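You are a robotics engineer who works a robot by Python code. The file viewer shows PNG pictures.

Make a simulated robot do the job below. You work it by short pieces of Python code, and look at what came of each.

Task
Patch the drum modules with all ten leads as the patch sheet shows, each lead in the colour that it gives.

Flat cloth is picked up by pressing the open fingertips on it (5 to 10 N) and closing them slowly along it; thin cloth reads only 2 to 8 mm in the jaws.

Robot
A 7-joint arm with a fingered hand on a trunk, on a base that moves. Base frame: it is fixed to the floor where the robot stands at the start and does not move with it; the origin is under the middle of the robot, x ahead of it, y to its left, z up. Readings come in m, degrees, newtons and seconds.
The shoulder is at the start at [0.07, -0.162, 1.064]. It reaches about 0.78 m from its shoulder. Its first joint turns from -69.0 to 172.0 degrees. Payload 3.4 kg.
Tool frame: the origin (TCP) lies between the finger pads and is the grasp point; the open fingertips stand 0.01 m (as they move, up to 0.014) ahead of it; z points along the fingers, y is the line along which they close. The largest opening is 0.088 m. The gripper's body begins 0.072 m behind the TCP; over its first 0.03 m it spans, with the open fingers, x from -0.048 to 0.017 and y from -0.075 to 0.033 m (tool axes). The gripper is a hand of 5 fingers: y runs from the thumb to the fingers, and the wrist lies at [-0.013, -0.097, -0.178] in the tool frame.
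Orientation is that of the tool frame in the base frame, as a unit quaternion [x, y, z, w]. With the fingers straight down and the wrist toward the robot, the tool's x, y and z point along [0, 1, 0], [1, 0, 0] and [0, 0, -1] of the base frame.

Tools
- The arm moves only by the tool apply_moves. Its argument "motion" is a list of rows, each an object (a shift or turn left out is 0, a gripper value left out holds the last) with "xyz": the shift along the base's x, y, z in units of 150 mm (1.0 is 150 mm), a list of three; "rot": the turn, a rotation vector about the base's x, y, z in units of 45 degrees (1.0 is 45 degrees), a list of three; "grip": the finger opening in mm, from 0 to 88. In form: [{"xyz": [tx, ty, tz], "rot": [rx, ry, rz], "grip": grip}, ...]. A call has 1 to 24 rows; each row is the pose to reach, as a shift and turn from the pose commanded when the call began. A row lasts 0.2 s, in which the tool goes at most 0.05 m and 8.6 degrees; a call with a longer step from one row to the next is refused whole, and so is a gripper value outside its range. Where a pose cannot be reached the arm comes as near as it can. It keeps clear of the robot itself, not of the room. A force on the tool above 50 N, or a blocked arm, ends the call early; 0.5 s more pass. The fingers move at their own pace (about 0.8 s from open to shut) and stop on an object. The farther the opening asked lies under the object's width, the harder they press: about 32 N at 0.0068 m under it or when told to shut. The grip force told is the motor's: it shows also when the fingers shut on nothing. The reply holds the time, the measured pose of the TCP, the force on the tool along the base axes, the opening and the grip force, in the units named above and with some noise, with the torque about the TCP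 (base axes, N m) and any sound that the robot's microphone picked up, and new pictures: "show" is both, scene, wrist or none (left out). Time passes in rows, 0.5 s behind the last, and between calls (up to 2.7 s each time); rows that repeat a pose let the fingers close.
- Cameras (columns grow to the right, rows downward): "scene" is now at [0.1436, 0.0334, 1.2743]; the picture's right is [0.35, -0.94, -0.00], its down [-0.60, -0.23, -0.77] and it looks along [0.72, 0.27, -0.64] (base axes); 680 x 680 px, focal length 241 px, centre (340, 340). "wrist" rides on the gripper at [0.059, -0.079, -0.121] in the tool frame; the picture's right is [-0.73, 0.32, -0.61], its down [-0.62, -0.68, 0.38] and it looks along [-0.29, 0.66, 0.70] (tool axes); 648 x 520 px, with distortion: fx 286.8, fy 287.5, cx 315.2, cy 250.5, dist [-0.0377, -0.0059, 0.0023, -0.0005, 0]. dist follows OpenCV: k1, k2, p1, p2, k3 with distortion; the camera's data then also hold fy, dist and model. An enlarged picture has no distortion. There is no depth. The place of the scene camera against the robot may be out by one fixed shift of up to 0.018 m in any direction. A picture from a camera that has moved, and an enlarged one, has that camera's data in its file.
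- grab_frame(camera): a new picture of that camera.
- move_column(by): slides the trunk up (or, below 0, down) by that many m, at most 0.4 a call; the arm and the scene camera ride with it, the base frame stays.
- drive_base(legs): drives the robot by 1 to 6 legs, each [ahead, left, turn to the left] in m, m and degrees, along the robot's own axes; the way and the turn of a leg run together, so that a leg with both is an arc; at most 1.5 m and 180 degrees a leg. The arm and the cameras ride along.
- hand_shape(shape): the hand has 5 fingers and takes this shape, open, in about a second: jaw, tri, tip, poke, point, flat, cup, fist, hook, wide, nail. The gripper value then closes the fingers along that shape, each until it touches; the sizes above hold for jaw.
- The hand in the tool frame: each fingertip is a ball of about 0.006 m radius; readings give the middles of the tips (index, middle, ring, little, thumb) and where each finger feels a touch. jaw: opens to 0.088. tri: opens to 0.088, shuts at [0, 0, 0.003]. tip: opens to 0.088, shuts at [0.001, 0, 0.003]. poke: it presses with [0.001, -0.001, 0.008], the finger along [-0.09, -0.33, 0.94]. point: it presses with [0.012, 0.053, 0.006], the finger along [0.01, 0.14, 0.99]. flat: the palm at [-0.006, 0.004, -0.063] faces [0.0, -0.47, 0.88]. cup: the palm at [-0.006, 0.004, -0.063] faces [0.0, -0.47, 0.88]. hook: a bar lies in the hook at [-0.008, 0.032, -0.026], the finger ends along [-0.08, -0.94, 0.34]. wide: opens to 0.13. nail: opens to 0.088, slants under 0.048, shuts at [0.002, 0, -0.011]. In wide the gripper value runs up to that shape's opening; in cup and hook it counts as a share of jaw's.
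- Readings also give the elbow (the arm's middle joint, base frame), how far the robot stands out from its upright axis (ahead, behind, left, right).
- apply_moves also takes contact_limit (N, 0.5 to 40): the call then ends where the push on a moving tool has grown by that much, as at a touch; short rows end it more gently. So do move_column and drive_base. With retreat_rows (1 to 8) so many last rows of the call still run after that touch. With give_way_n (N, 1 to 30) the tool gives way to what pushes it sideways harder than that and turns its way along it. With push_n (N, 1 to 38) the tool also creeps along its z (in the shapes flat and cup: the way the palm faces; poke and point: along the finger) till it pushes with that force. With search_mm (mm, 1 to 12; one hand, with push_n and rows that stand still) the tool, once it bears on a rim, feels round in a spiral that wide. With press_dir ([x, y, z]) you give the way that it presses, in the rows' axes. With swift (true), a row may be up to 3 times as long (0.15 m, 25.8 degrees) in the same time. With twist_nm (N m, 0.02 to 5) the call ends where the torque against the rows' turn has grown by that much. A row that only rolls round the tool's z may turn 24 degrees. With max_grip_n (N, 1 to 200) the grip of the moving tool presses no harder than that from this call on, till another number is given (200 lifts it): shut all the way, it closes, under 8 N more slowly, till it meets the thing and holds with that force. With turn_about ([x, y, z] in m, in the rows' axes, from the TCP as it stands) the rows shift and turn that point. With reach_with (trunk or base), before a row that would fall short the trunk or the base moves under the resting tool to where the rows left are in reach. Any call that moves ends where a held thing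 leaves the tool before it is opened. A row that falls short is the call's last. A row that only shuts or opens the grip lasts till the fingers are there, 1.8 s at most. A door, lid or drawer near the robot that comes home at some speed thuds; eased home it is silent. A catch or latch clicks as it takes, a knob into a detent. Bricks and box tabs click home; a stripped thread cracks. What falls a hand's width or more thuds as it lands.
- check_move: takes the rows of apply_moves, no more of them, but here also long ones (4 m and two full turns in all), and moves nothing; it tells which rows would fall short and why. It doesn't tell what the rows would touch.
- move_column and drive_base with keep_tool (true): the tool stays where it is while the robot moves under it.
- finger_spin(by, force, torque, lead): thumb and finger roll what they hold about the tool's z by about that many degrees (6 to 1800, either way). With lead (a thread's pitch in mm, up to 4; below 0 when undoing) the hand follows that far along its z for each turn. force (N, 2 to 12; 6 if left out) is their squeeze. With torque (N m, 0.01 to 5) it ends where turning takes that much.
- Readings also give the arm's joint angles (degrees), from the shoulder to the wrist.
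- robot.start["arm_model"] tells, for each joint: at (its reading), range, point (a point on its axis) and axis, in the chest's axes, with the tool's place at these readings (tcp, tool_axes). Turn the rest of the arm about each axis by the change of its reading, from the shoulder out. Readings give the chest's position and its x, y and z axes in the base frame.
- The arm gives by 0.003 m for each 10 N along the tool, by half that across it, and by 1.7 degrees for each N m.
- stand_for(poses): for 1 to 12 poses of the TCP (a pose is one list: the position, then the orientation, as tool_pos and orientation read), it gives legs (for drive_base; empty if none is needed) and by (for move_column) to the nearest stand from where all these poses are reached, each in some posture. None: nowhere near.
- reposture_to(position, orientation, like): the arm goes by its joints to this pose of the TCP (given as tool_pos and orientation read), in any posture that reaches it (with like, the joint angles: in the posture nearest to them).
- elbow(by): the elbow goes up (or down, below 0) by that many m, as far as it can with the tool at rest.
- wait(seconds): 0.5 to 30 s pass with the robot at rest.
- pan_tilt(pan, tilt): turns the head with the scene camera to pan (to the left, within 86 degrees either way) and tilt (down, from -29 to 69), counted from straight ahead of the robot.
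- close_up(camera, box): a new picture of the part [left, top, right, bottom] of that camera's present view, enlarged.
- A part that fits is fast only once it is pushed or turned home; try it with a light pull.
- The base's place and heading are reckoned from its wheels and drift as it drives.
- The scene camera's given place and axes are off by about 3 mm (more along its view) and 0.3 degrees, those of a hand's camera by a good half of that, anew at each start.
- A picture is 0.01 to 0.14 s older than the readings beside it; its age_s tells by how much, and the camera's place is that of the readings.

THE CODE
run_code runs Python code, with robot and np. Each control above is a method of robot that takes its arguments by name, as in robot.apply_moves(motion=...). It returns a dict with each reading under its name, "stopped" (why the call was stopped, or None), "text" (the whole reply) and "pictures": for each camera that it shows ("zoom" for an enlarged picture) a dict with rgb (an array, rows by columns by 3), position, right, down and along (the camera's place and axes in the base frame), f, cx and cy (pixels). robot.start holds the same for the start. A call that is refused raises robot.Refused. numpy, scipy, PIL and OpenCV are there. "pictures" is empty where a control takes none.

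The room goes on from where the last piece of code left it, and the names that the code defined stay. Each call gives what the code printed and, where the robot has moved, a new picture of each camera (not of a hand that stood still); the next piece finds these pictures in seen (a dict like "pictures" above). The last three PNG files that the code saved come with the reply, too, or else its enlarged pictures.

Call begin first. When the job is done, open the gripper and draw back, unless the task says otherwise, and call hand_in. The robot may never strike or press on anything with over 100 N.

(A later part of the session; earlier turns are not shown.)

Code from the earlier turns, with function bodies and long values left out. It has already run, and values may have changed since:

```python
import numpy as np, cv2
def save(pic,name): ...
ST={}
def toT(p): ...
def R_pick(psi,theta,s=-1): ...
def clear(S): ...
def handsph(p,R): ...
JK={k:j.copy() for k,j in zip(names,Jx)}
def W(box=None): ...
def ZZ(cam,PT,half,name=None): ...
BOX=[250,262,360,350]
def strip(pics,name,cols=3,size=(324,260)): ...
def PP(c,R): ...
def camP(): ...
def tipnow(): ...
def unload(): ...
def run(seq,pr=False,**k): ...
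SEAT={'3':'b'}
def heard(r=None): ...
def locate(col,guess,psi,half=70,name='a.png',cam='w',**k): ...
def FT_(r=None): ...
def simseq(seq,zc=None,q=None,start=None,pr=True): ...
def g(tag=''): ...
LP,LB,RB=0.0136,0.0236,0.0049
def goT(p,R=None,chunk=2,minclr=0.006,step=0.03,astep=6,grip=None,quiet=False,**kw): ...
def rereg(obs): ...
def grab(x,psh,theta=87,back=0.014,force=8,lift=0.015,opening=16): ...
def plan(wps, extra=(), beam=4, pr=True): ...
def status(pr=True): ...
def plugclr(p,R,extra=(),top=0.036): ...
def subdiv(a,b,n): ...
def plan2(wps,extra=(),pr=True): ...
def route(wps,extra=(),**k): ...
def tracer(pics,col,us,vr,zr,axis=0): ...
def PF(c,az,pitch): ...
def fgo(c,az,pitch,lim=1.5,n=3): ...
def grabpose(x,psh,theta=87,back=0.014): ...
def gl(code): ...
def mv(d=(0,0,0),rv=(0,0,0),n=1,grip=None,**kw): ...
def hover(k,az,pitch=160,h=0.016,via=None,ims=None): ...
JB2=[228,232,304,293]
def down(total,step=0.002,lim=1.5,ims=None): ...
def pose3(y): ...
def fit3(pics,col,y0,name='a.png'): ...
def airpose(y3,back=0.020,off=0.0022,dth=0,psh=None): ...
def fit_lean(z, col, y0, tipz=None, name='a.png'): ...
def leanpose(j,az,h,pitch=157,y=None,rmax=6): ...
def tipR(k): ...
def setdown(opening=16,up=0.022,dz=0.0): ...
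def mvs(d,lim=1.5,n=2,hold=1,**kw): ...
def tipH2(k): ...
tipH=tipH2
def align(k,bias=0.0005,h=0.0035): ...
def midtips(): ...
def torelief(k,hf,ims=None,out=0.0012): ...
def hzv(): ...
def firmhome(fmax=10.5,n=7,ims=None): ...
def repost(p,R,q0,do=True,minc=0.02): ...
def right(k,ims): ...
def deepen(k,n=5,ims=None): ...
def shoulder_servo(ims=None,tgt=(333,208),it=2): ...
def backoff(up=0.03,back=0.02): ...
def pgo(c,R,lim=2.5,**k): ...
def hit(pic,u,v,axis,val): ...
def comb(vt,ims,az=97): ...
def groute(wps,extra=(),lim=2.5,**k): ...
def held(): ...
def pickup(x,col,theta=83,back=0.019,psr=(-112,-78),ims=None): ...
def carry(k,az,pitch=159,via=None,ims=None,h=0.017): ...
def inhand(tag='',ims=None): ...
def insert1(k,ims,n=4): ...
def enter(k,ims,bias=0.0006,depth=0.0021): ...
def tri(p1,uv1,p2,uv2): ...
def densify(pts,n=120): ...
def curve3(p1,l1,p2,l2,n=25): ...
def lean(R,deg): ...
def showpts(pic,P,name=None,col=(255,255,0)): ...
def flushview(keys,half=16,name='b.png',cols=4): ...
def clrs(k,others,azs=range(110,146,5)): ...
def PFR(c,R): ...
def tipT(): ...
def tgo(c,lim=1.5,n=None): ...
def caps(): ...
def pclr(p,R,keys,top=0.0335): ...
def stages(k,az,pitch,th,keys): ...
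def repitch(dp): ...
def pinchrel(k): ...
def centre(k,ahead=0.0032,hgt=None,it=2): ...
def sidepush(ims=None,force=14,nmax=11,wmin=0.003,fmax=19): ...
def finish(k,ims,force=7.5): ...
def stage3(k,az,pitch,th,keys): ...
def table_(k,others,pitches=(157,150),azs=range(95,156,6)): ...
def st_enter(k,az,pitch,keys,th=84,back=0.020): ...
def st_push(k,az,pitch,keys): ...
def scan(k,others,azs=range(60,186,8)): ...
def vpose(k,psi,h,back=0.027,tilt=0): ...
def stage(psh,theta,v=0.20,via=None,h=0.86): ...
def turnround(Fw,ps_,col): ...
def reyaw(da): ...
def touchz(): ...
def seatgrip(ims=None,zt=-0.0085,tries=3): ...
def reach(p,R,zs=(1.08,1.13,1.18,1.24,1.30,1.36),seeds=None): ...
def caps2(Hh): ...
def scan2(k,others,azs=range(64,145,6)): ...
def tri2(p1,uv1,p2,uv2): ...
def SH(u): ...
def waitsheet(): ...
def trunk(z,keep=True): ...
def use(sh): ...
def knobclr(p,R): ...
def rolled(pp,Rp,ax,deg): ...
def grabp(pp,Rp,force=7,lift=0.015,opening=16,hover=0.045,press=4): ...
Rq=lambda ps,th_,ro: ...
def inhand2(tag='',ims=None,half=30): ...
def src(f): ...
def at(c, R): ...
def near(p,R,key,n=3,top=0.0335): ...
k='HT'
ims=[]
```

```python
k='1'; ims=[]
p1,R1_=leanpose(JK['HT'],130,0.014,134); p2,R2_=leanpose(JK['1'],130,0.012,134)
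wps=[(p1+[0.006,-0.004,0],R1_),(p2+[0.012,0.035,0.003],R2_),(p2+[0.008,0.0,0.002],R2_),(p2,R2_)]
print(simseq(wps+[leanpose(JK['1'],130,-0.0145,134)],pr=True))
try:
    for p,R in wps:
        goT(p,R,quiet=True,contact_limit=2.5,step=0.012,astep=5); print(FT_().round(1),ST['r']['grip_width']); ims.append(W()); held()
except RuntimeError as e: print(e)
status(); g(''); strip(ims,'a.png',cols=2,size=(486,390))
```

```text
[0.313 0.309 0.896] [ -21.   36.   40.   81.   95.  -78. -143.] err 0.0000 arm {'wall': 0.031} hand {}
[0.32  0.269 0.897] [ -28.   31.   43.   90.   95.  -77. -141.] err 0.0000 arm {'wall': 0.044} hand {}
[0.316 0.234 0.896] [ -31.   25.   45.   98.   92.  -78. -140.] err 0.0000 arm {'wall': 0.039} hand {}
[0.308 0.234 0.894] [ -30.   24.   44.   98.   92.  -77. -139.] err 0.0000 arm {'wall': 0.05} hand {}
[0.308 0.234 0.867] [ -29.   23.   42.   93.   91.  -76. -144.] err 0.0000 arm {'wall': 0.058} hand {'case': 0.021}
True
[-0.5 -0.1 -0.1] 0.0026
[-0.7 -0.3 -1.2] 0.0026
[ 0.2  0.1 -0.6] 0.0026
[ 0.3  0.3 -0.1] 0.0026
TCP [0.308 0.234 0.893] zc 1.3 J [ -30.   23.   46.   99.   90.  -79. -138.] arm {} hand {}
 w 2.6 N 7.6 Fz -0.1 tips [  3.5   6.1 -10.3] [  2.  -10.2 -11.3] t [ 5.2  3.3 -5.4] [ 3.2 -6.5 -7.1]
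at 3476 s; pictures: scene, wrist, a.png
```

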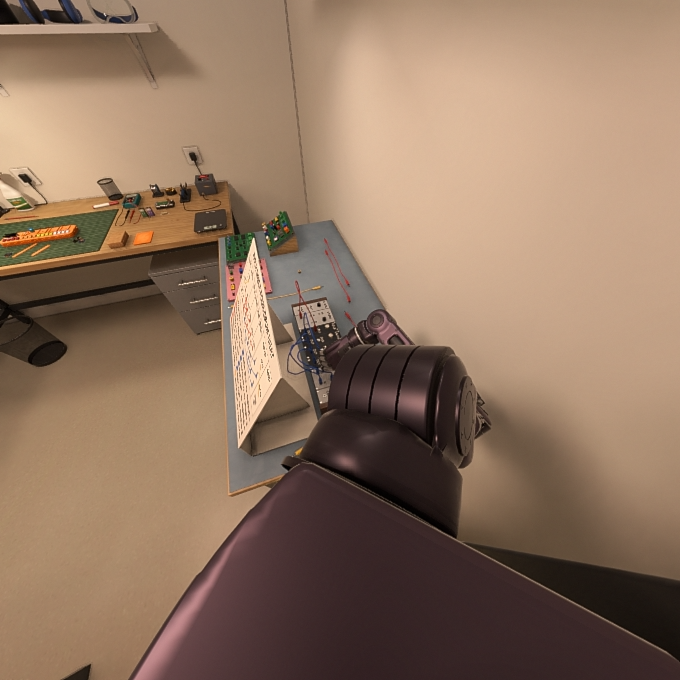

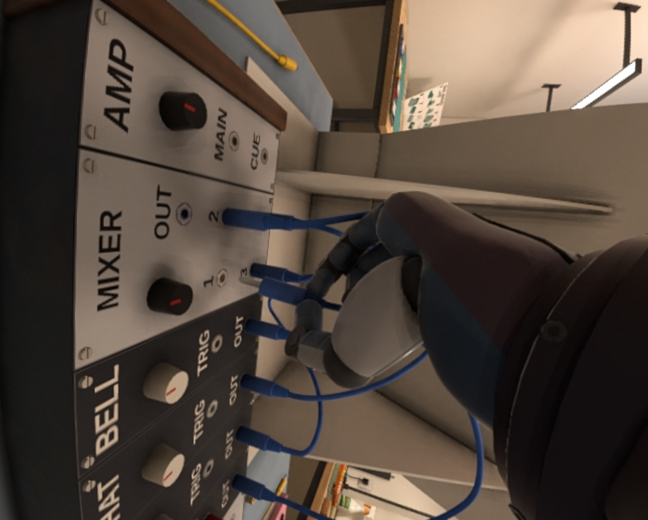

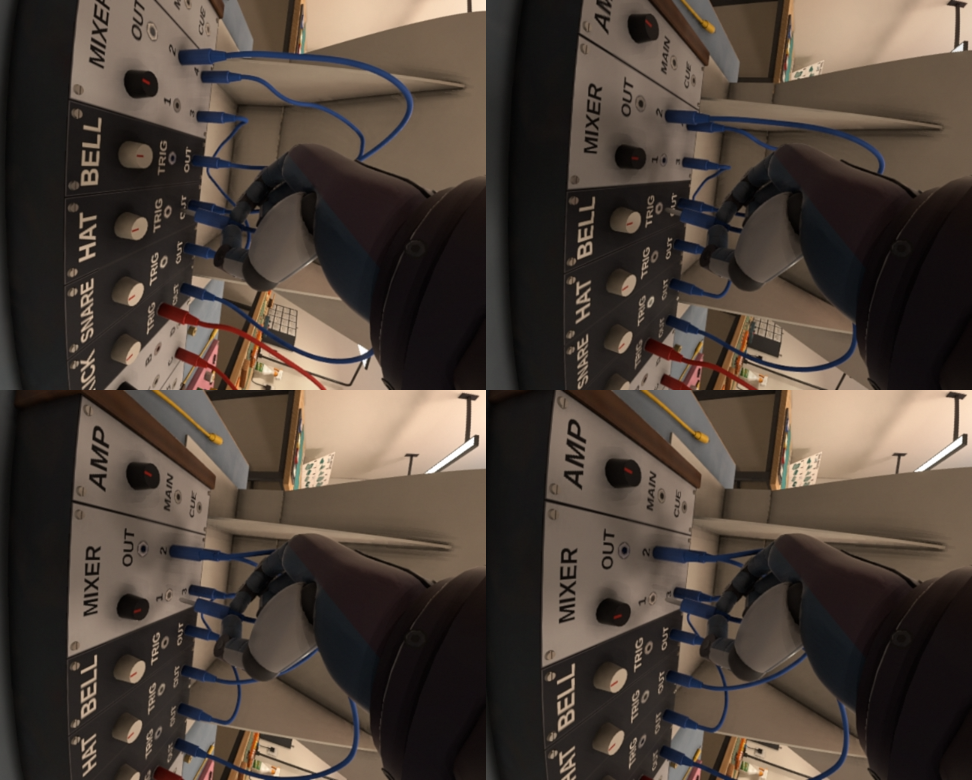

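```python
ims=[]; ST.pop('reg',None); inhand2('',ims); e,dv,side,ax=tipH(k)
r=mvs(-e+[0,0,0.0035]+dv*0.0002,lim=2); print(FT_().round(1),r['stopped']); inhand2('',ims); e,dv,side,ax=tipH(k); g(''); strip(ims,'a.png',cols=2,size=(648,520))
```

```text
hand [-51.7  -0.2  28.8  -0.6  -1.7] q 153 grip 0.0026 7.6
   refined [-51.9  -0.3  28.8  -0.7  -1.7] 283
tip [ 1.5 -2.1 11.8] depth -2.1 side 1.6 n 7 reg [ 1.8  0.6 -0.1] axis [ 4.9 -6.4] camz 92
[1.  0.5 0.8] None
 hand [-51.5  -0.4  28.9  -0.9  -1.5] q 158 grip 0.0026 7.6
   refined [-51.3   0.3  28.9  -0.8  -1.7] 275
tip [-0.4  0.9  3.4] depth 0.6 side -0.7 n 7 reg [ 0.8 -0.4 -0.8] axis [ 4.  -6.3] camz 84
 w 2.6 N 7.6 Fz 0.8 tips [  3.5   6.1 -10.3] [  2.  -10.2 -11.3] t [ 4.9  3.  -5.4] [ 3.5 -5.7 -7.2]
at 3477 s; pictures: scene, wrist, a.png
```

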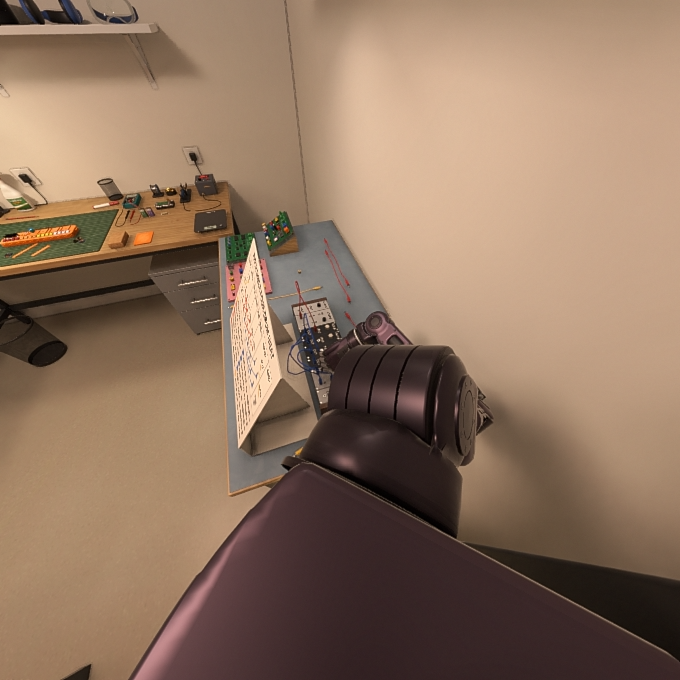

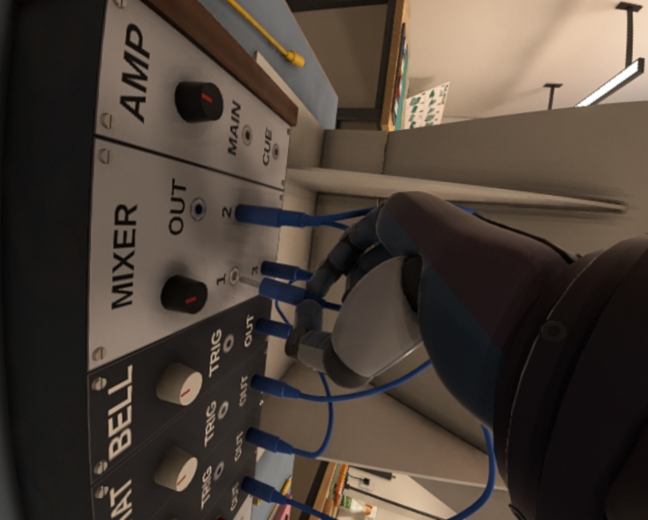

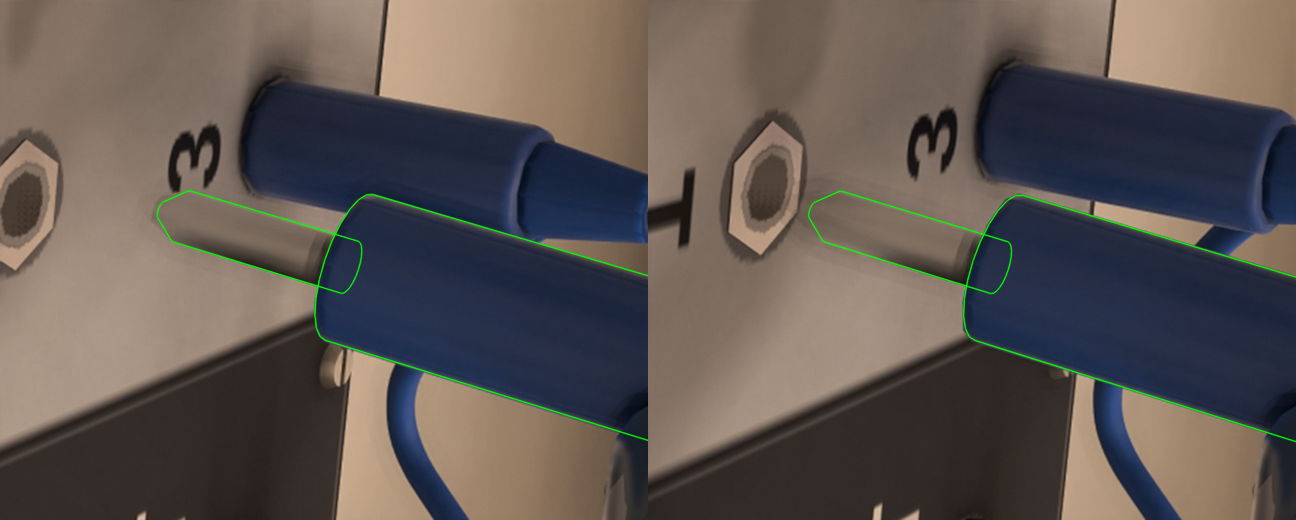

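```python
ims=[]; d=-e+dv*0.0002; d[2]=0; mvs(d); e,dv,side,ax=tipH(k); ims.append(W(JB2))
r,d=down(e[2]+0.002,step=0.0014,lim=1.3,ims=ims); g(''); strip(ims,'a.png',cols=3)
```

```text
tip [-0.8 -0.9  2.8] depth 0.5 side 1.1 n 7 reg [ 1.9  0.7 -1.6] axis [ 4.1 -6.3] camz 84
1.4 [-0.6, 0.4, -0.3] None 0.0026 | 2.8 [0.6, -0.3, -0.5] None 0.0026 | 4.2 [-0.2, 0.2, 0.4] None 0.0026 | 5.6 [0.3, -0.1, 1.3] None 0.0026 | 
 w 2.6 N 7.5 Fz 1.3 tips [  3.5   6.1 -10.3] [  2.5  -9.9 -12.6] t [ 5.4  3.3 -6.9] [ 6.  -6.5 -6.6]
at 3480 s; pictures: scene, wrist, a.png
```

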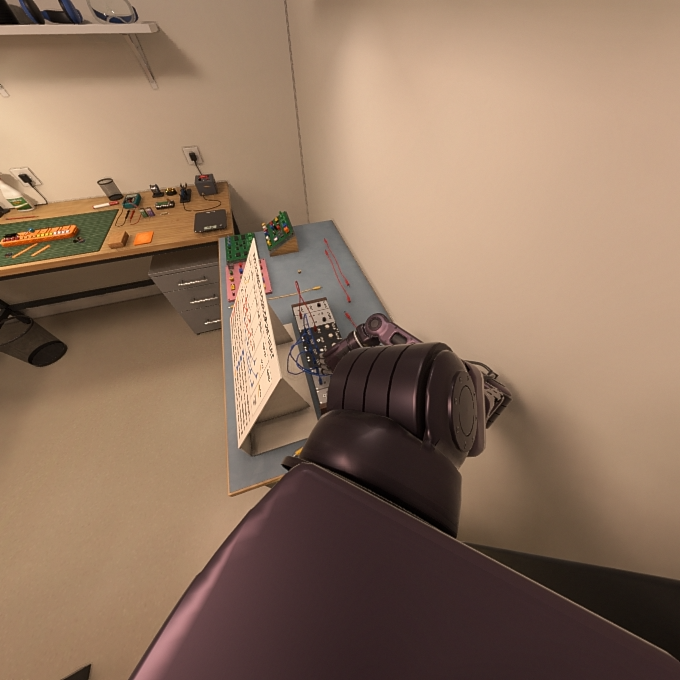

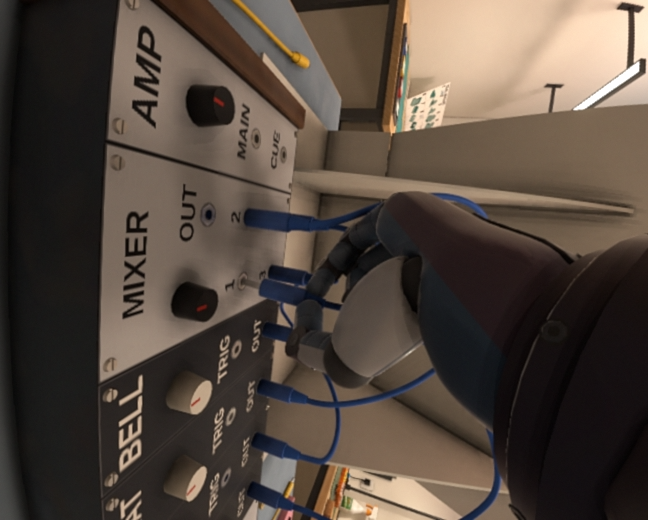

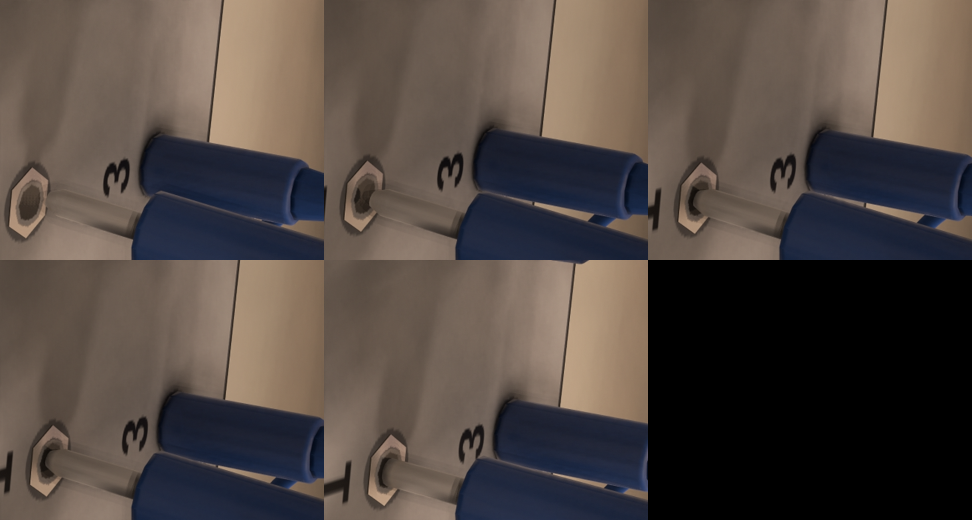

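```python
status(); ims=[]
tp,aw=tipnow(); dxy=np.r_[aw[:2]*(ST['y'][2]+LP),0]*0.9; print((dxy*1000).round(1))
r=mv(dxy+[0,0,-0.0005],n=4); print(FT_().round(1)); g(''); ims.append(W(BOX)); status()
ok=sidepush(force=8,wmin=0.0005,fmax=14,nmax=5); g(''); ims.append(W(BOX)); ims.append(W()); status(); strip(ims,'a.png',cols=2,size=(486,390))
```

```text
TCP [0.307 0.234 0.88 ] zc 1.3 J [ -37.   31.   36.   96.  100.  -65. -142.] arm {'wall': 0.021} hand {}
[ 2.7 -4.1  0. ]
[0.  1.2 1.2]
 w 2.6 N 7.2 Fz 1.2 tips [  3.5   6.1 -10.3] [  2.5  -9.9 -12.6] t [ 5.4  3.2 -6. ] [ 5.2 -5.8 -7. ]
TCP [0.308 0.232 0.88 ] zc 1.3 J [ -37.   31.   36.   96.  100.  -66. -143.] arm {'wall': 0.02} hand {}
firm w 2.5 N 8.1 Fz 0.6 tips [  3.5   6.1 -10.3] [  2.5  -9.9 -12.6] t [ 5.3  2.9 -5.9] [ 5.5 -6.2 -7. ]
0 [0.3 0.3 1.3] 0.0025 7.7 [] | 1 [-0.9  0.2  3.9] 0.0025 7.9 [] | 2 [-0.6  1.   3.1] 0.0025 8.4 [] | 3 [-1.5  0.4  4.5] 0.0029 8.7 [] | 4 [-1.1 -0.1  5.4] 0.0029 8.1 [] | 
 w 2.9 N 8.1 Fz 5.4 tips [  3.5   6.1 -10.3] [  1.6 -10.2 -12.4] t [ 5.3  2.7 -6. ] [ 5.1 -6.3 -6.9]
TCP [0.309 0.23  0.873] zc 1.3 J [ -37.   30.   36.   95.  100.  -66. -144.] arm {'wall': 0.022} hand {}
at 3486 s; pictures: scene, wrist, a.png
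```

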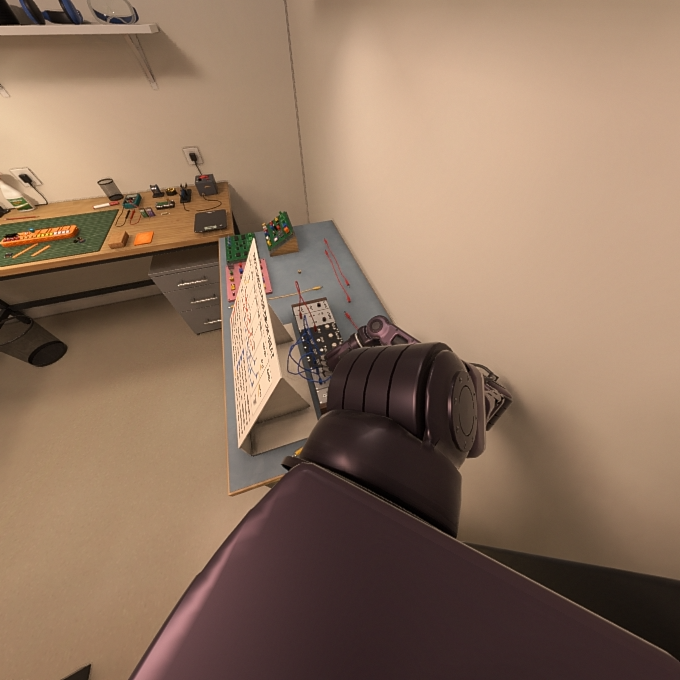

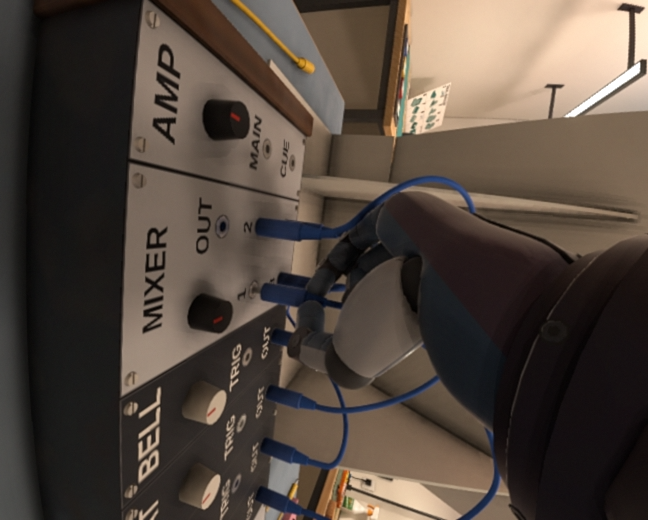

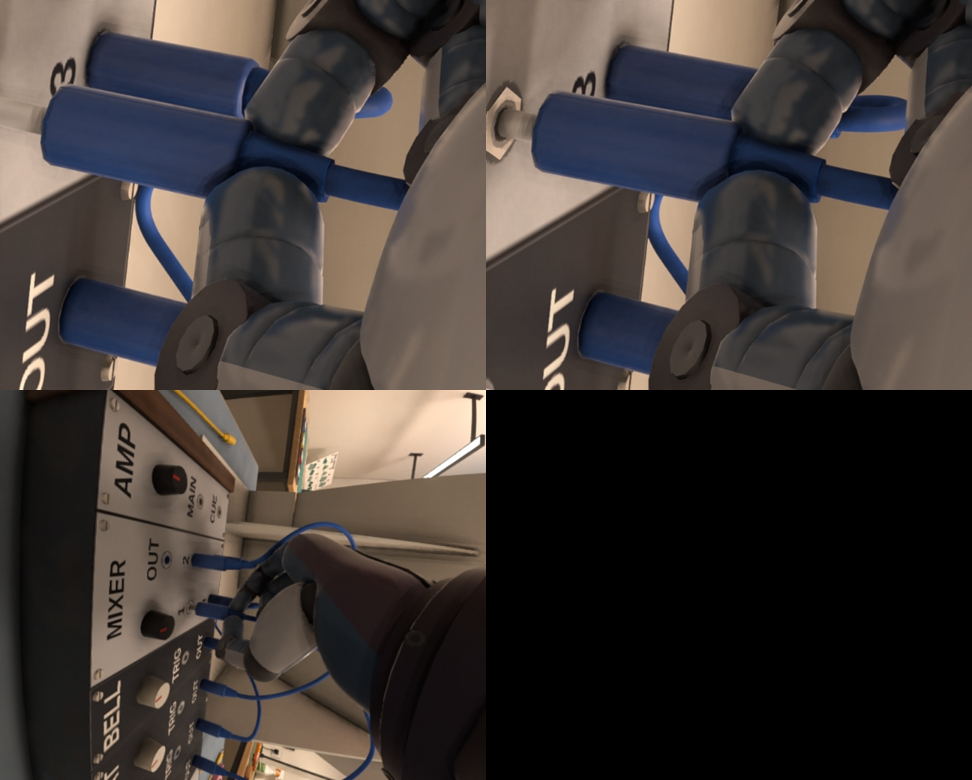

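```python
ims=[]; snap=False
for i in range(6):
    r=mv([0,0,-0.0015],n=2); print(i,FT_().round(1),r['grip_width'],r['grasp_force'],heard(),end=' | ')
    if heard(): snap=True; break
    if r['force'][2]>13 or r['grip_width']<0.0008: break
print(snap)
if snap:
    f0=r['force'][2]
    for i in range(4):
        r=mv([0,0,-0.0012],n=2); print(FT_().round(1),r['grip_width'],heard(),end=' | ')
        if r['force'][2]>10 or r['grip_width']<0.0008 or r['grip_width']>0.0042: break
    SEAT[k]='b'
ims.append(W([215,235,345,339])); unload(); g(''); ims.append(W()); strip(ims,'a.png',cols=2,size=(648,520))
```

```text
0 [-0.3 -0.1  5.9] 0.0032 8.4 [] | 1 [-1.9 -0.   8. ] 0.0033 8.2 [] | 2 [-1.3 -0.6  9.1] 0.0036 8.9 [] | 3 [-0.4 -1.6  8.2] 0.0035 8.1 ['heard: snap'] | True
[-0.5 -0.4  9.6] 0.0035 [] | [ 0.  -0.9 11.9] 0.0038 [] | unloaded [0.9, -0.9, -1.0]
 w 3.0 N 7.6 Fz -1.0 tips [  3.2   6.3 -11.5] [  1.6 -10.2 -12.4] t [ 3.8  2.3 -5.7] [ 4.7 -6.3 -7.8]
at 3491 s; pictures: scene, wrist, a.png
```

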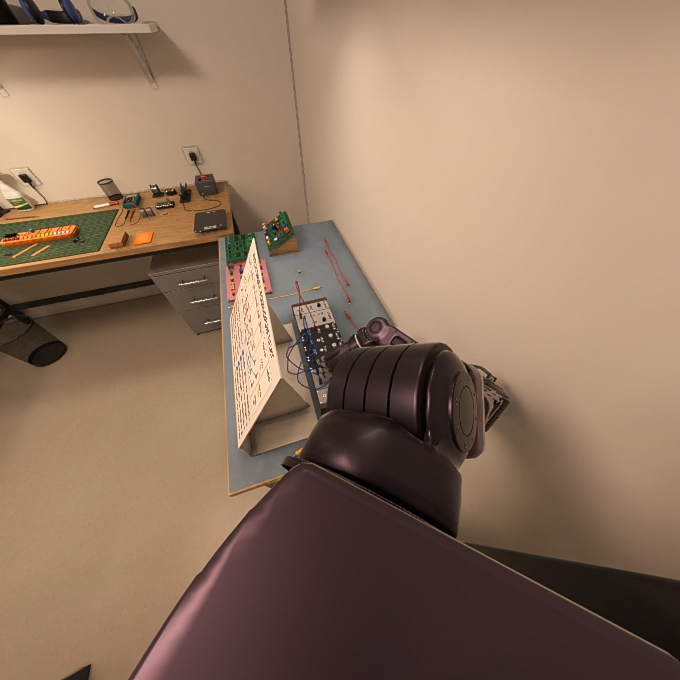

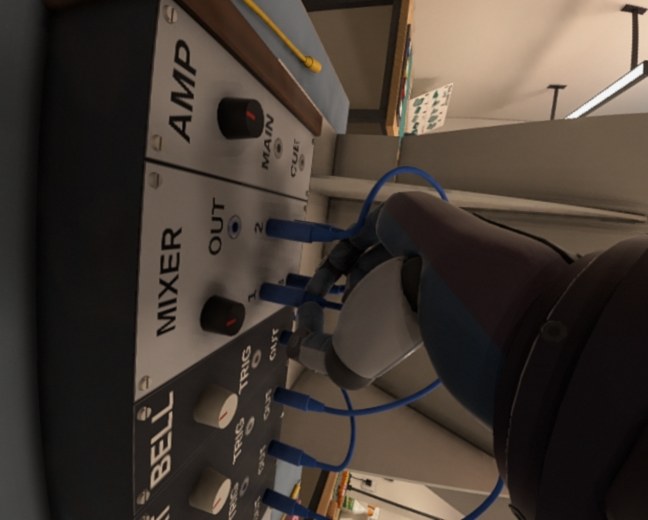

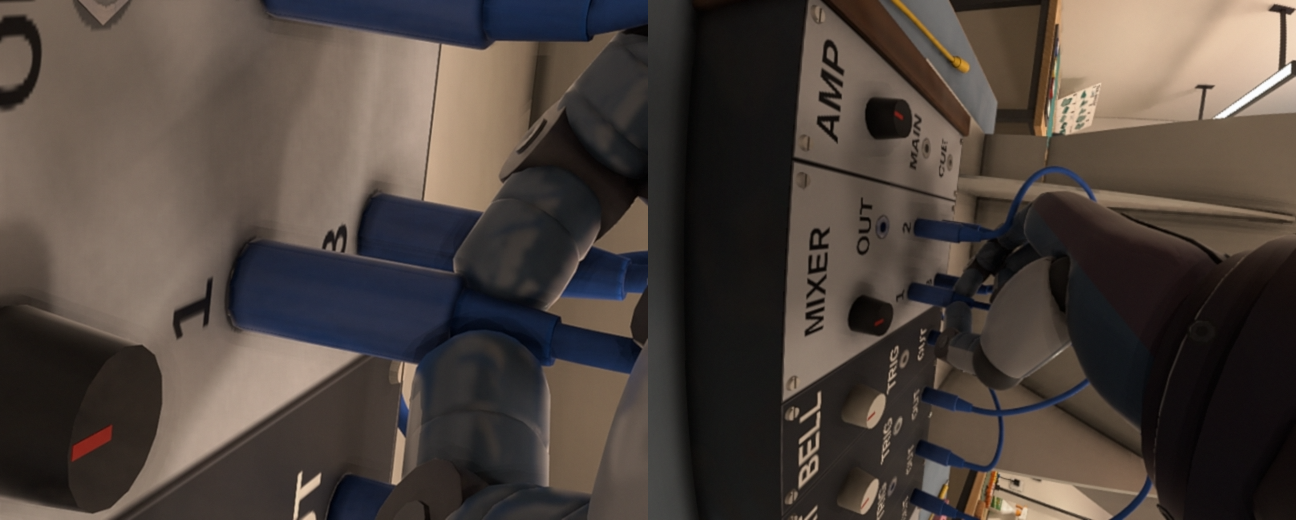

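```python
ims=[]
r=mv(grip=11,n=3); r=mvs([0,0,0.012],lim=2); print(FT_().round(1),r['stopped']); r=mv(grip=15,n=2)
r=mvs(-hzv()*0.012+[0.004,0,0.012],lim=2,n=3); print(FT_().round(1),r['stopped']); ims.append(W()); status()
ok=pgo(camP()+[0.035,-0.005,0.012],R_pick(122-180,134,1)); print(ok,FT_().round(1)); ims.append(W())
ok=pgo([0.41,0.24,0.93],R_pick(108-180,130,1)); print(ok,FT_().round(1)); ims.append(W())
strip(ims,'a.png',cols=2,size=(486,390)); status()
```

```text
[-0.4 -0.1  1.1] None
[ 0.3 -0.8  0. ] None
TCP [0.32  0.222 0.893] zc 1.3 J [ -41.   30.   39.  100.  101.  -66. -142.] arm {'wall': 0.01} hand {}
plan2 [('e', -0.04), ('z', 1.43), '.'] margin 0.075 t 0.8
TCP [0.319 0.22  0.891] zc 1.43 J [ -20.   20.   40.   66.   88.  -76. -167.] arm {} hand {}
True [-0.3 -0.1  0.2]
True [-0.3 -0.1  0.2]
TCP [0.408 0.249 0.924] zc 1.43 J [ -22.   16.   58.   73.   82.  -76. -151.] arm {} hand {}
at 3507 s; pictures: scene, wrist, a.png
```

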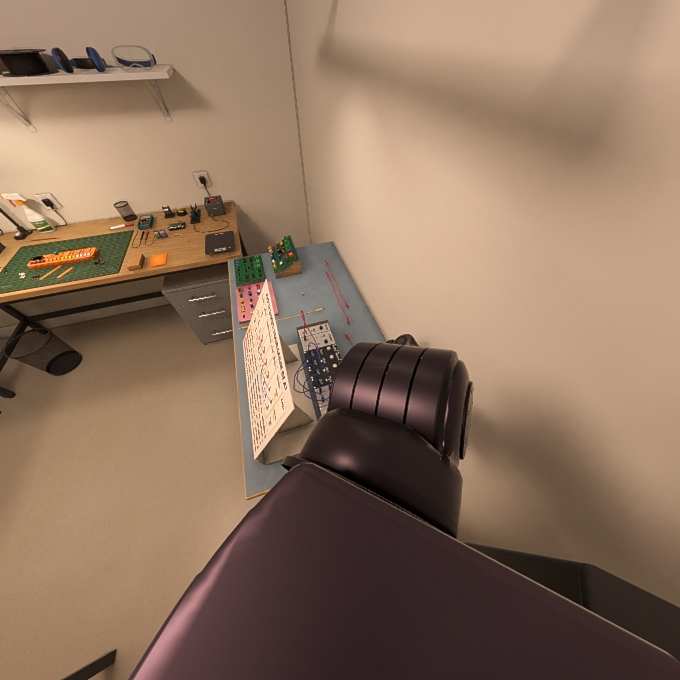

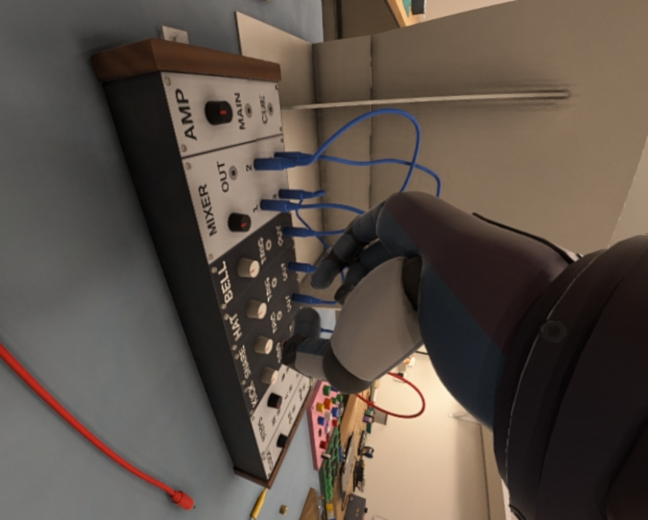

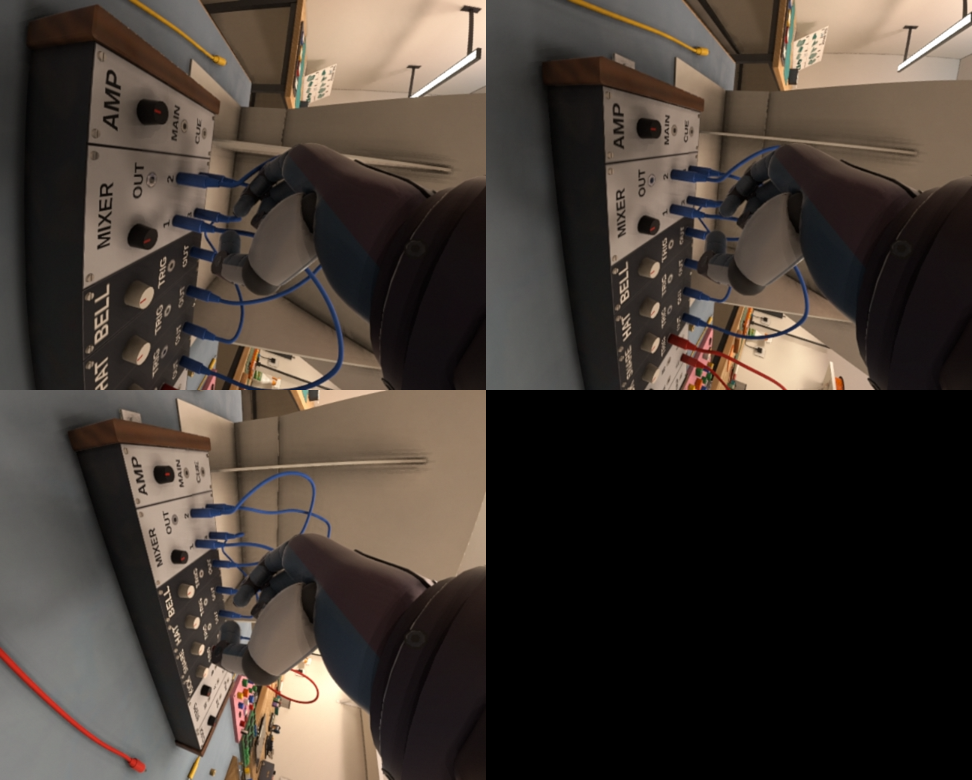

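```python
xr=np.array([0.4535,0.473,99.])
sd2=[[15,25,55,60,-45,-65,85],[25,35,40,50,-40,-60,80],[10,20,70,70,-50,-70,70]]
for psh in (99,110,120):
    for th_ in (83,90):
        pp,Rp=grabpose(xr,psh,th_,back=0.019); print(psh,th_,{a:round(b,3) for a,b in clear(handsph(pp,Rp)).items() if b<0.03},reach(pp,Rp,zs=(1.15,1.22,1.29,1.36),seeds=sd2))
scan2('A',[],azs=range(112,137,6)); scan2('COUT',['A'],azs=range(100,137,6)); scan2('IN',['A','COUT'],azs=range(100,137,6))
for kk,az,pitch in (('A',126,157),('COUT',126,134),('COUT',130,134),('IN',128,157),('IN',128,134)):
    y=np.array([-(pitch-90),-2,0.027,-0.001,-0.001])
    for h in (0.015,-0.0145):
        p,R=leanpose(JK[kk],az,h,pitch,y=y); print(kk,az,pitch,h,reach(p,R,zs=(1.08,1.13,1.18,1.24)))
```

```text
99 83 {'table': -0.001, 'case': 0.02} [(1.15, 0.02, 64, -80), (1.22, 0.045, 49, -74)]
99 90 {'table': -0.001, 'case': 0.02} [(1.15, 0.013, 55, -80), (1.22, 0.044, 37, -75)]
110 83 {'table': -0.001, 'case': 0.022} [(1.15, 0.011, 69, -77), (1.22, 0.052, 56, -70), (1.29, 0.053, 29, -53)]
110 90 {'table': -0.001, 'case': 0.021} [(1.15, 0.026, 63, -80), (1.22, 0.049, 48, -73)]
120 83 {'table': -0.001, 'case': 0.025} [(1.15, 0.002, 73, -75), (1.22, 0.061, 61, -67), (1.29, 0.059, 38, -51)]
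120 90 {'table': -0.001, 'case': 0.022} [(1.15, 0.014, 68, -78), (1.22, 0.057, 54, -71), (1.29, 0.055, 25, -52)]
A []
  e20 157 112:C=3 118:C=5 124:KT=6 130:KT=7 136:KT=10
  e28 157 112:C=4 118:C=6 124:C=7 130:C=9 136:C=10
  push150 112:C=10 118:KT=10 124:KT=9 130:KT=9 136:KT=11
  push135 112:C=7 118:C=9 124:C=12 130:C=14 136:C=17
COUT ['A']
  e20 157 100:C=-5 106:C=-4 112:C=-3 118:C=-0 124:C=2 130:A=0 136:A=-2
  e28 157 100:C=2 106:C=2 112:C=2 118:C=4 124:C=7 130:A=5 136:A=3
  push150 100:C=-4 106:C=-4 112:C=-3 118:C=-1 124:A=3 130:A=0 136:A=-2
  push135 100:C=3 106:C=1 112:C=0 118:C=1 124:C=4 130:A=5 136:A=2
IN ['A', 'COUT']
  e20 157 100:A=-3 106:A=-1 112:A=2 118:A=4 124:A=6 130:A=8 136:A=10
  e28 157 100:A=1 106:A=1 112:A=3 118:A=5 124:A=6 130:A=7 136:A=9
  push150 100:A=5 106:A=7 112:A=9 118:A=12 124:A=14 130:A=17 136:A=19
  push135 100:A=2 106:A=4 112:A=6 118:A=8 124:A=11 130:A=13 136:A=15
A 126 157 0.015 [(1.08, 0.046, 65, -70), (1.13, 0.063, 59, -72), (1.18, 0.09, 50, -81)]
A 126 157 -0.0145 [(1.08, 0.055, 62, -71), (1.13, 0.074, 55, -73), (1.18, 0.09, 43, -76)]
COUT 126 134 0.015 [(1.08, 0.08, 27, -81)]
COUT 126 134 -0.0145 [(1.08, 0.075, 23, -81)]
COUT 130 134 0.015 []
COUT 130 134 -0.0145 []
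IN 128 157 0.015 [(1.08, 0.052, 57, -81), (1.13, 0.058, 50, -81), (1.18, 0.064, 38, -81)]
IN 128 157 -0.0145 [(1.08, 0.056, 53, -81), (1.13, 0.061, 44, -81)]
IN 128 134 0.015 [(1.08, 0.057, 48, -74), (1.13, 0.067, 43, -81), (1.18, 0.083, 33, -81)]
IN 128 134 -0.0145 [(1.08, 0.061, 45, -81), (1.13, 0.078, 38, -81), (1.18, 0.082, 21, -81)]
at 3507 s; pictures: none, as the robot has not moved
```

```python
scan2('A',['IN','COUT'],azs=range(70,143,8)); scan2('COUT',[],azs=range(100,137,6)); scan2('A',['COUT'],azs=range(112,137,6))
for kk,az,pitch in (('COUT',126,157),('COUT',130,157),('COUT',122,157),('COUT',126,148),('COUT',130,148)):
    y=np.array([-(pitch-90),-2,0.027,-0.001,-0.001])
    for h in (0.015,-0.0145):
        p,R=leanpose(JK[kk],az,h,pitch,y=y); print(kk,az,pitch,h,reach(p,R,zs=(1.0,1.04,1.08,1.13)))
w=W(); save(w,'w.png')
```

```text
A ['IN', 'COUT']
  e20 157 70:C=-8 78:C=-7 86:C=-6 94:IN=-3 102:IN=-4 110:IN=-5 118:IN=-7 126:IN=-9 134:IN=-8 142:IN=-6
  e28 157 70:C=-2 78:C=-1 86:IN=-0 94:IN=0 102:IN=-1 110:IN=-2 118:IN=-2 126:IN=-2 134:IN=-1 142:IN=0
  push150 70:C=-8 78:C=-4 86:C=-0 94:IN=-1 102:IN=-3 110:IN=-5 118:IN=-7 126:IN=-10 134:IN=-9 142:IN=-6
  push135 70:C=-9 78:C=-5 86:C=-1 94:IN=-1 102:IN=-4 110:IN=-5 118:IN=-6 126:IN=-6 134:IN=-4 142:IN=-1
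COUT []
  e20 157 100:C=-5 106:C=-4 112:C=-3 118:C=-0 124:C=2 130:C=4 136:C=7
  e28 157 100:C=2 106:C=2 112:C=2 118:C=4 124:C=7 130:C=8 136:C=10
  push150 100:C=-4 106:C=-4 112:C=-3 118:C=-1 124:C=3 130:C=8 136:C=12
  push135 100:C=3 106:C=1 112:C=0 118:C=1 124:C=4 130:C=7 136:C=11
A ['COUT']
  e20 157 112:C=3 118:C=5 124:KT=6 130:KT=7 136:KT=10
  e28 157 112:C=4 118:C=6 124:C=7 130:C=9 136:C=10
  push150 112:C=10 118:KT=10 124:KT=9 130:KT=9 136:KT=11
  push135 112:C=7 118:C=9 124:C=12 130:C=14 136:C=17
COUT 126 157 0.015 [(1.0, 0.057, 51, -72), (1.04, 0.066, 49, -75), (1.08, 0.076, 45, -76), (1.13, 0.088, 36, -75)]
COUT 126 157 -0.0145 [(1.0, 0.053, 50, -66), (1.04, 0.064, 47, -69), (1.08, 0.081, 41, -72), (1.13, 0.083, 26, -79)]
COUT 130 157 0.015 [(1.0, 0.054, 43, -80), (1.04, 0.075, 41, -77), (1.08, 0.087, 36, -81)]
COUT 130 157 -0.0145 [(1.0, 0.055, 42, -77), (1.04, 0.07, 37, -78), (1.08, 0.085, 29, -81)]
COUT 122 157 0.015 [(1.0, 0.05, 58, -67), (1.04, 0.06, 56, -68), (1.08, 0.072, 53, -70), (1.13, 0.09, 46, -72)]
COUT 122 157 -0.0145 [(1.0, 0.04, 57, -59), (1.04, 0.05, 54, -61), (1.08, 0.064, 49, -64), (1.13, 0.088, 39, -69)]
COUT 126 148 0.015 [(1.0, 0.067, 46, -70), (1.04, 0.078, 45, -78), (1.08, 0.088, 42, -79), (1.13, 0.086, 33, -77)]
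COUT 126 148 -0.0145 [(1.0, 0.051, 45, -77), (1.04, 0.076, 43, -73), (1.08, 0.088, 38, -75), (1.13, 0.079, 23, -81)]
COUT 130 148 0.015 [(1.0, 0.084, 37, -81), (1.04, 0.087, 36, -81), (1.08, 0.085, 31, -81)]
COUT 130 148 -0.0145 [(1.0, 0.068, 36, -81), (1.04, 0.086, 33, -81), (1.08, 0.082, 25, -81)]
at 3507 s; pictures: w.png
```

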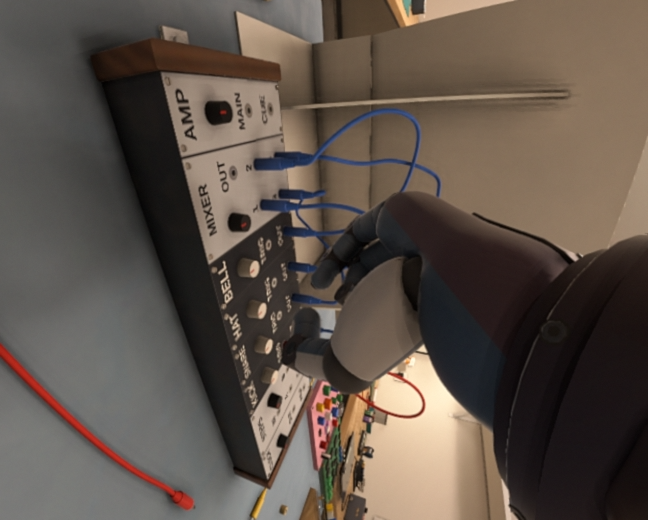

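```python
for az,pitch in ((126,130),(128,130),(128,134),(130,134),(128,138),(130,138)):
    y=np.array([-(pitch-90)-3,-1,0.0288,-0.001,-0.0014])
    o=[]
    for h in (0.012,-0.0145):
        p,R=leanpose(JK['COUT'],az,h,pitch,y=y); o.append(reach(p,R,zs=(0.96,1.0,1.04,1.08)))
    print(az,pitch,{a:round(b*1000) for a,b in pclr(p,R,['A','C']).items()},round(knobclr(p,R)*1000),o)
```

```text
126 130 {'A': 13, 'C': 6} 12 [[], []]
128 130 {'A': 12, 'C': 6} 13 [[], []]
128 134 {'A': 10, 'C': 6} 12 [[], []]
130 134 {'A': 9, 'C': 7} 12 [[], []]
128 138 {'A': 8, 'C': 5} 10 [[(1.04, 0.083, 31, -81), (1.08, 0.081, 28, -81)], [(1.0, 0.083, 32, -81), (1.04, 0.082, 29, -81), (1.08, 0.076, 23, -81)]]
130 138 {'A': 7, 'C': 6} 10 [[], []]
at 3507 s; pictures: none, as the robot has not moved
```

```python
SH(0.165); mv(grip=16,max_grip_n=5)
pp,Rp=grabpose(xr,106,83,back=0.019)
wps=[PP([0.44,0.30,0.93],R_pick(-110,100,1)),PP([0.46,0.36,0.92],R_pick(175,90,1)),PP([0.465,0.43,0.89],R_pick(120,85,1)),(pp+[0,0,0.045],Rp)]
seq=plan2(wps,extra=[(pp-[0,0,0.004],Rp)]); print(seq is not None and simseq(seq+[(pp,Rp)],pr=True))
```

```text
plan2 ['.', '.', ('z', 1.36), '.', ('z', 1.22), '.'] margin 0.051 t 6.9
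[0.441 0.304 0.92 ] [-14.  26.  56.  64.  64. -70. -98.] err 0.0000 arm {'wall': 0.051} hand {}
[0.462 0.36  0.909] [  4.  16.  71.  68.  16. -49. -25.] err 0.0000 arm {'wall': 0.058} hand {}
z 1.36 [  4.  15.  71.  85.  13. -65. -20.] err 0.0000 {}
[0.466 0.429 0.879] [ 21.  23.  63.  54. -35. -56.  55.] err 0.0000 arm {} hand {}
z 1.22 [ 25.  23.  62.  82. -32. -81.  38.] err 0.0000 {}
[0.457 0.454 0.84 ] [ 27.  28.  54.  64. -37. -78.  64.] err 0.0000 arm {} hand {'case': 0.027}
[0.457 0.454 0.795] [ 26.  28.  54.  54. -38. -70.  71.] err 0.0000 arm {} hand {'table': -0.001, 'case': 0.022}
True
at 3507 s; pictures: scene, wrist
```

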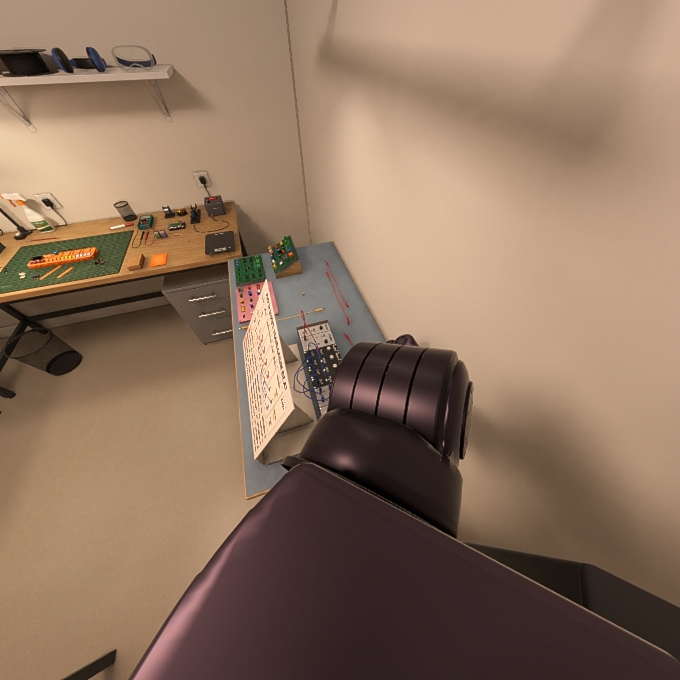

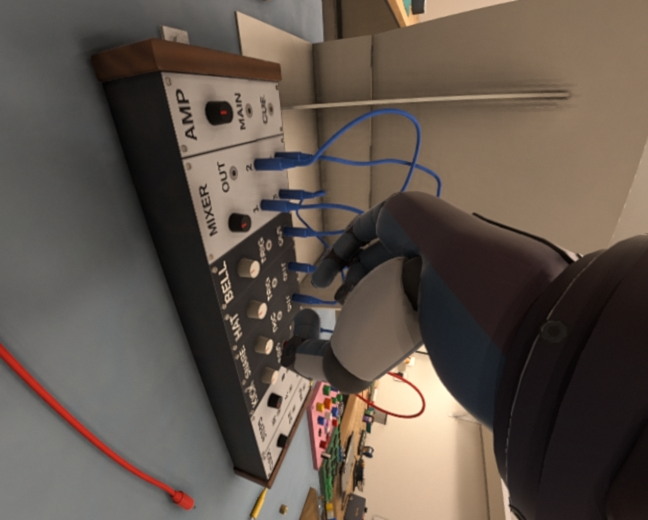

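```python
run(seq[:3]); w=W(); save(w,'w.png'); run(seq[3:-1]); print(FT_().round(1)); run(seq[-1:],contact_limit=3); print(FT_().round(1),toT(ST['r']['elbow']) if 'elbow' in ST['r'] else list(ST['r']))
x,qv=locate('r',xr[:2],xr[2],half=45); save(ZZ('h',[0.33,0.35,0.92],130),'h.png')
```

```text
TCP [0.461 0.36  0.909] zc 1.36 J [  1.  16.  68.  85.  16. -64. -17.] arm {} hand {}
TCP [0.466 0.431 0.879] zc 1.22 J [ 31.  20.  67.  83. -38. -77.  32.] arm {} hand {}
[ 0.6 -0.5  0.1]
TCP [0.458 0.454 0.84 ] zc 1.22 J [ 32.  24.  62.  65. -45. -74.  59.] arm {} hand {}
[-0.4 -1.2  0.1] [0.2945 0.141  0.9951]
plug [  0.4525   0.4708 100.9975] fit 0.67 197
at 3534 s; pictures: scene, wrist, w.png, a.png, h.png
```

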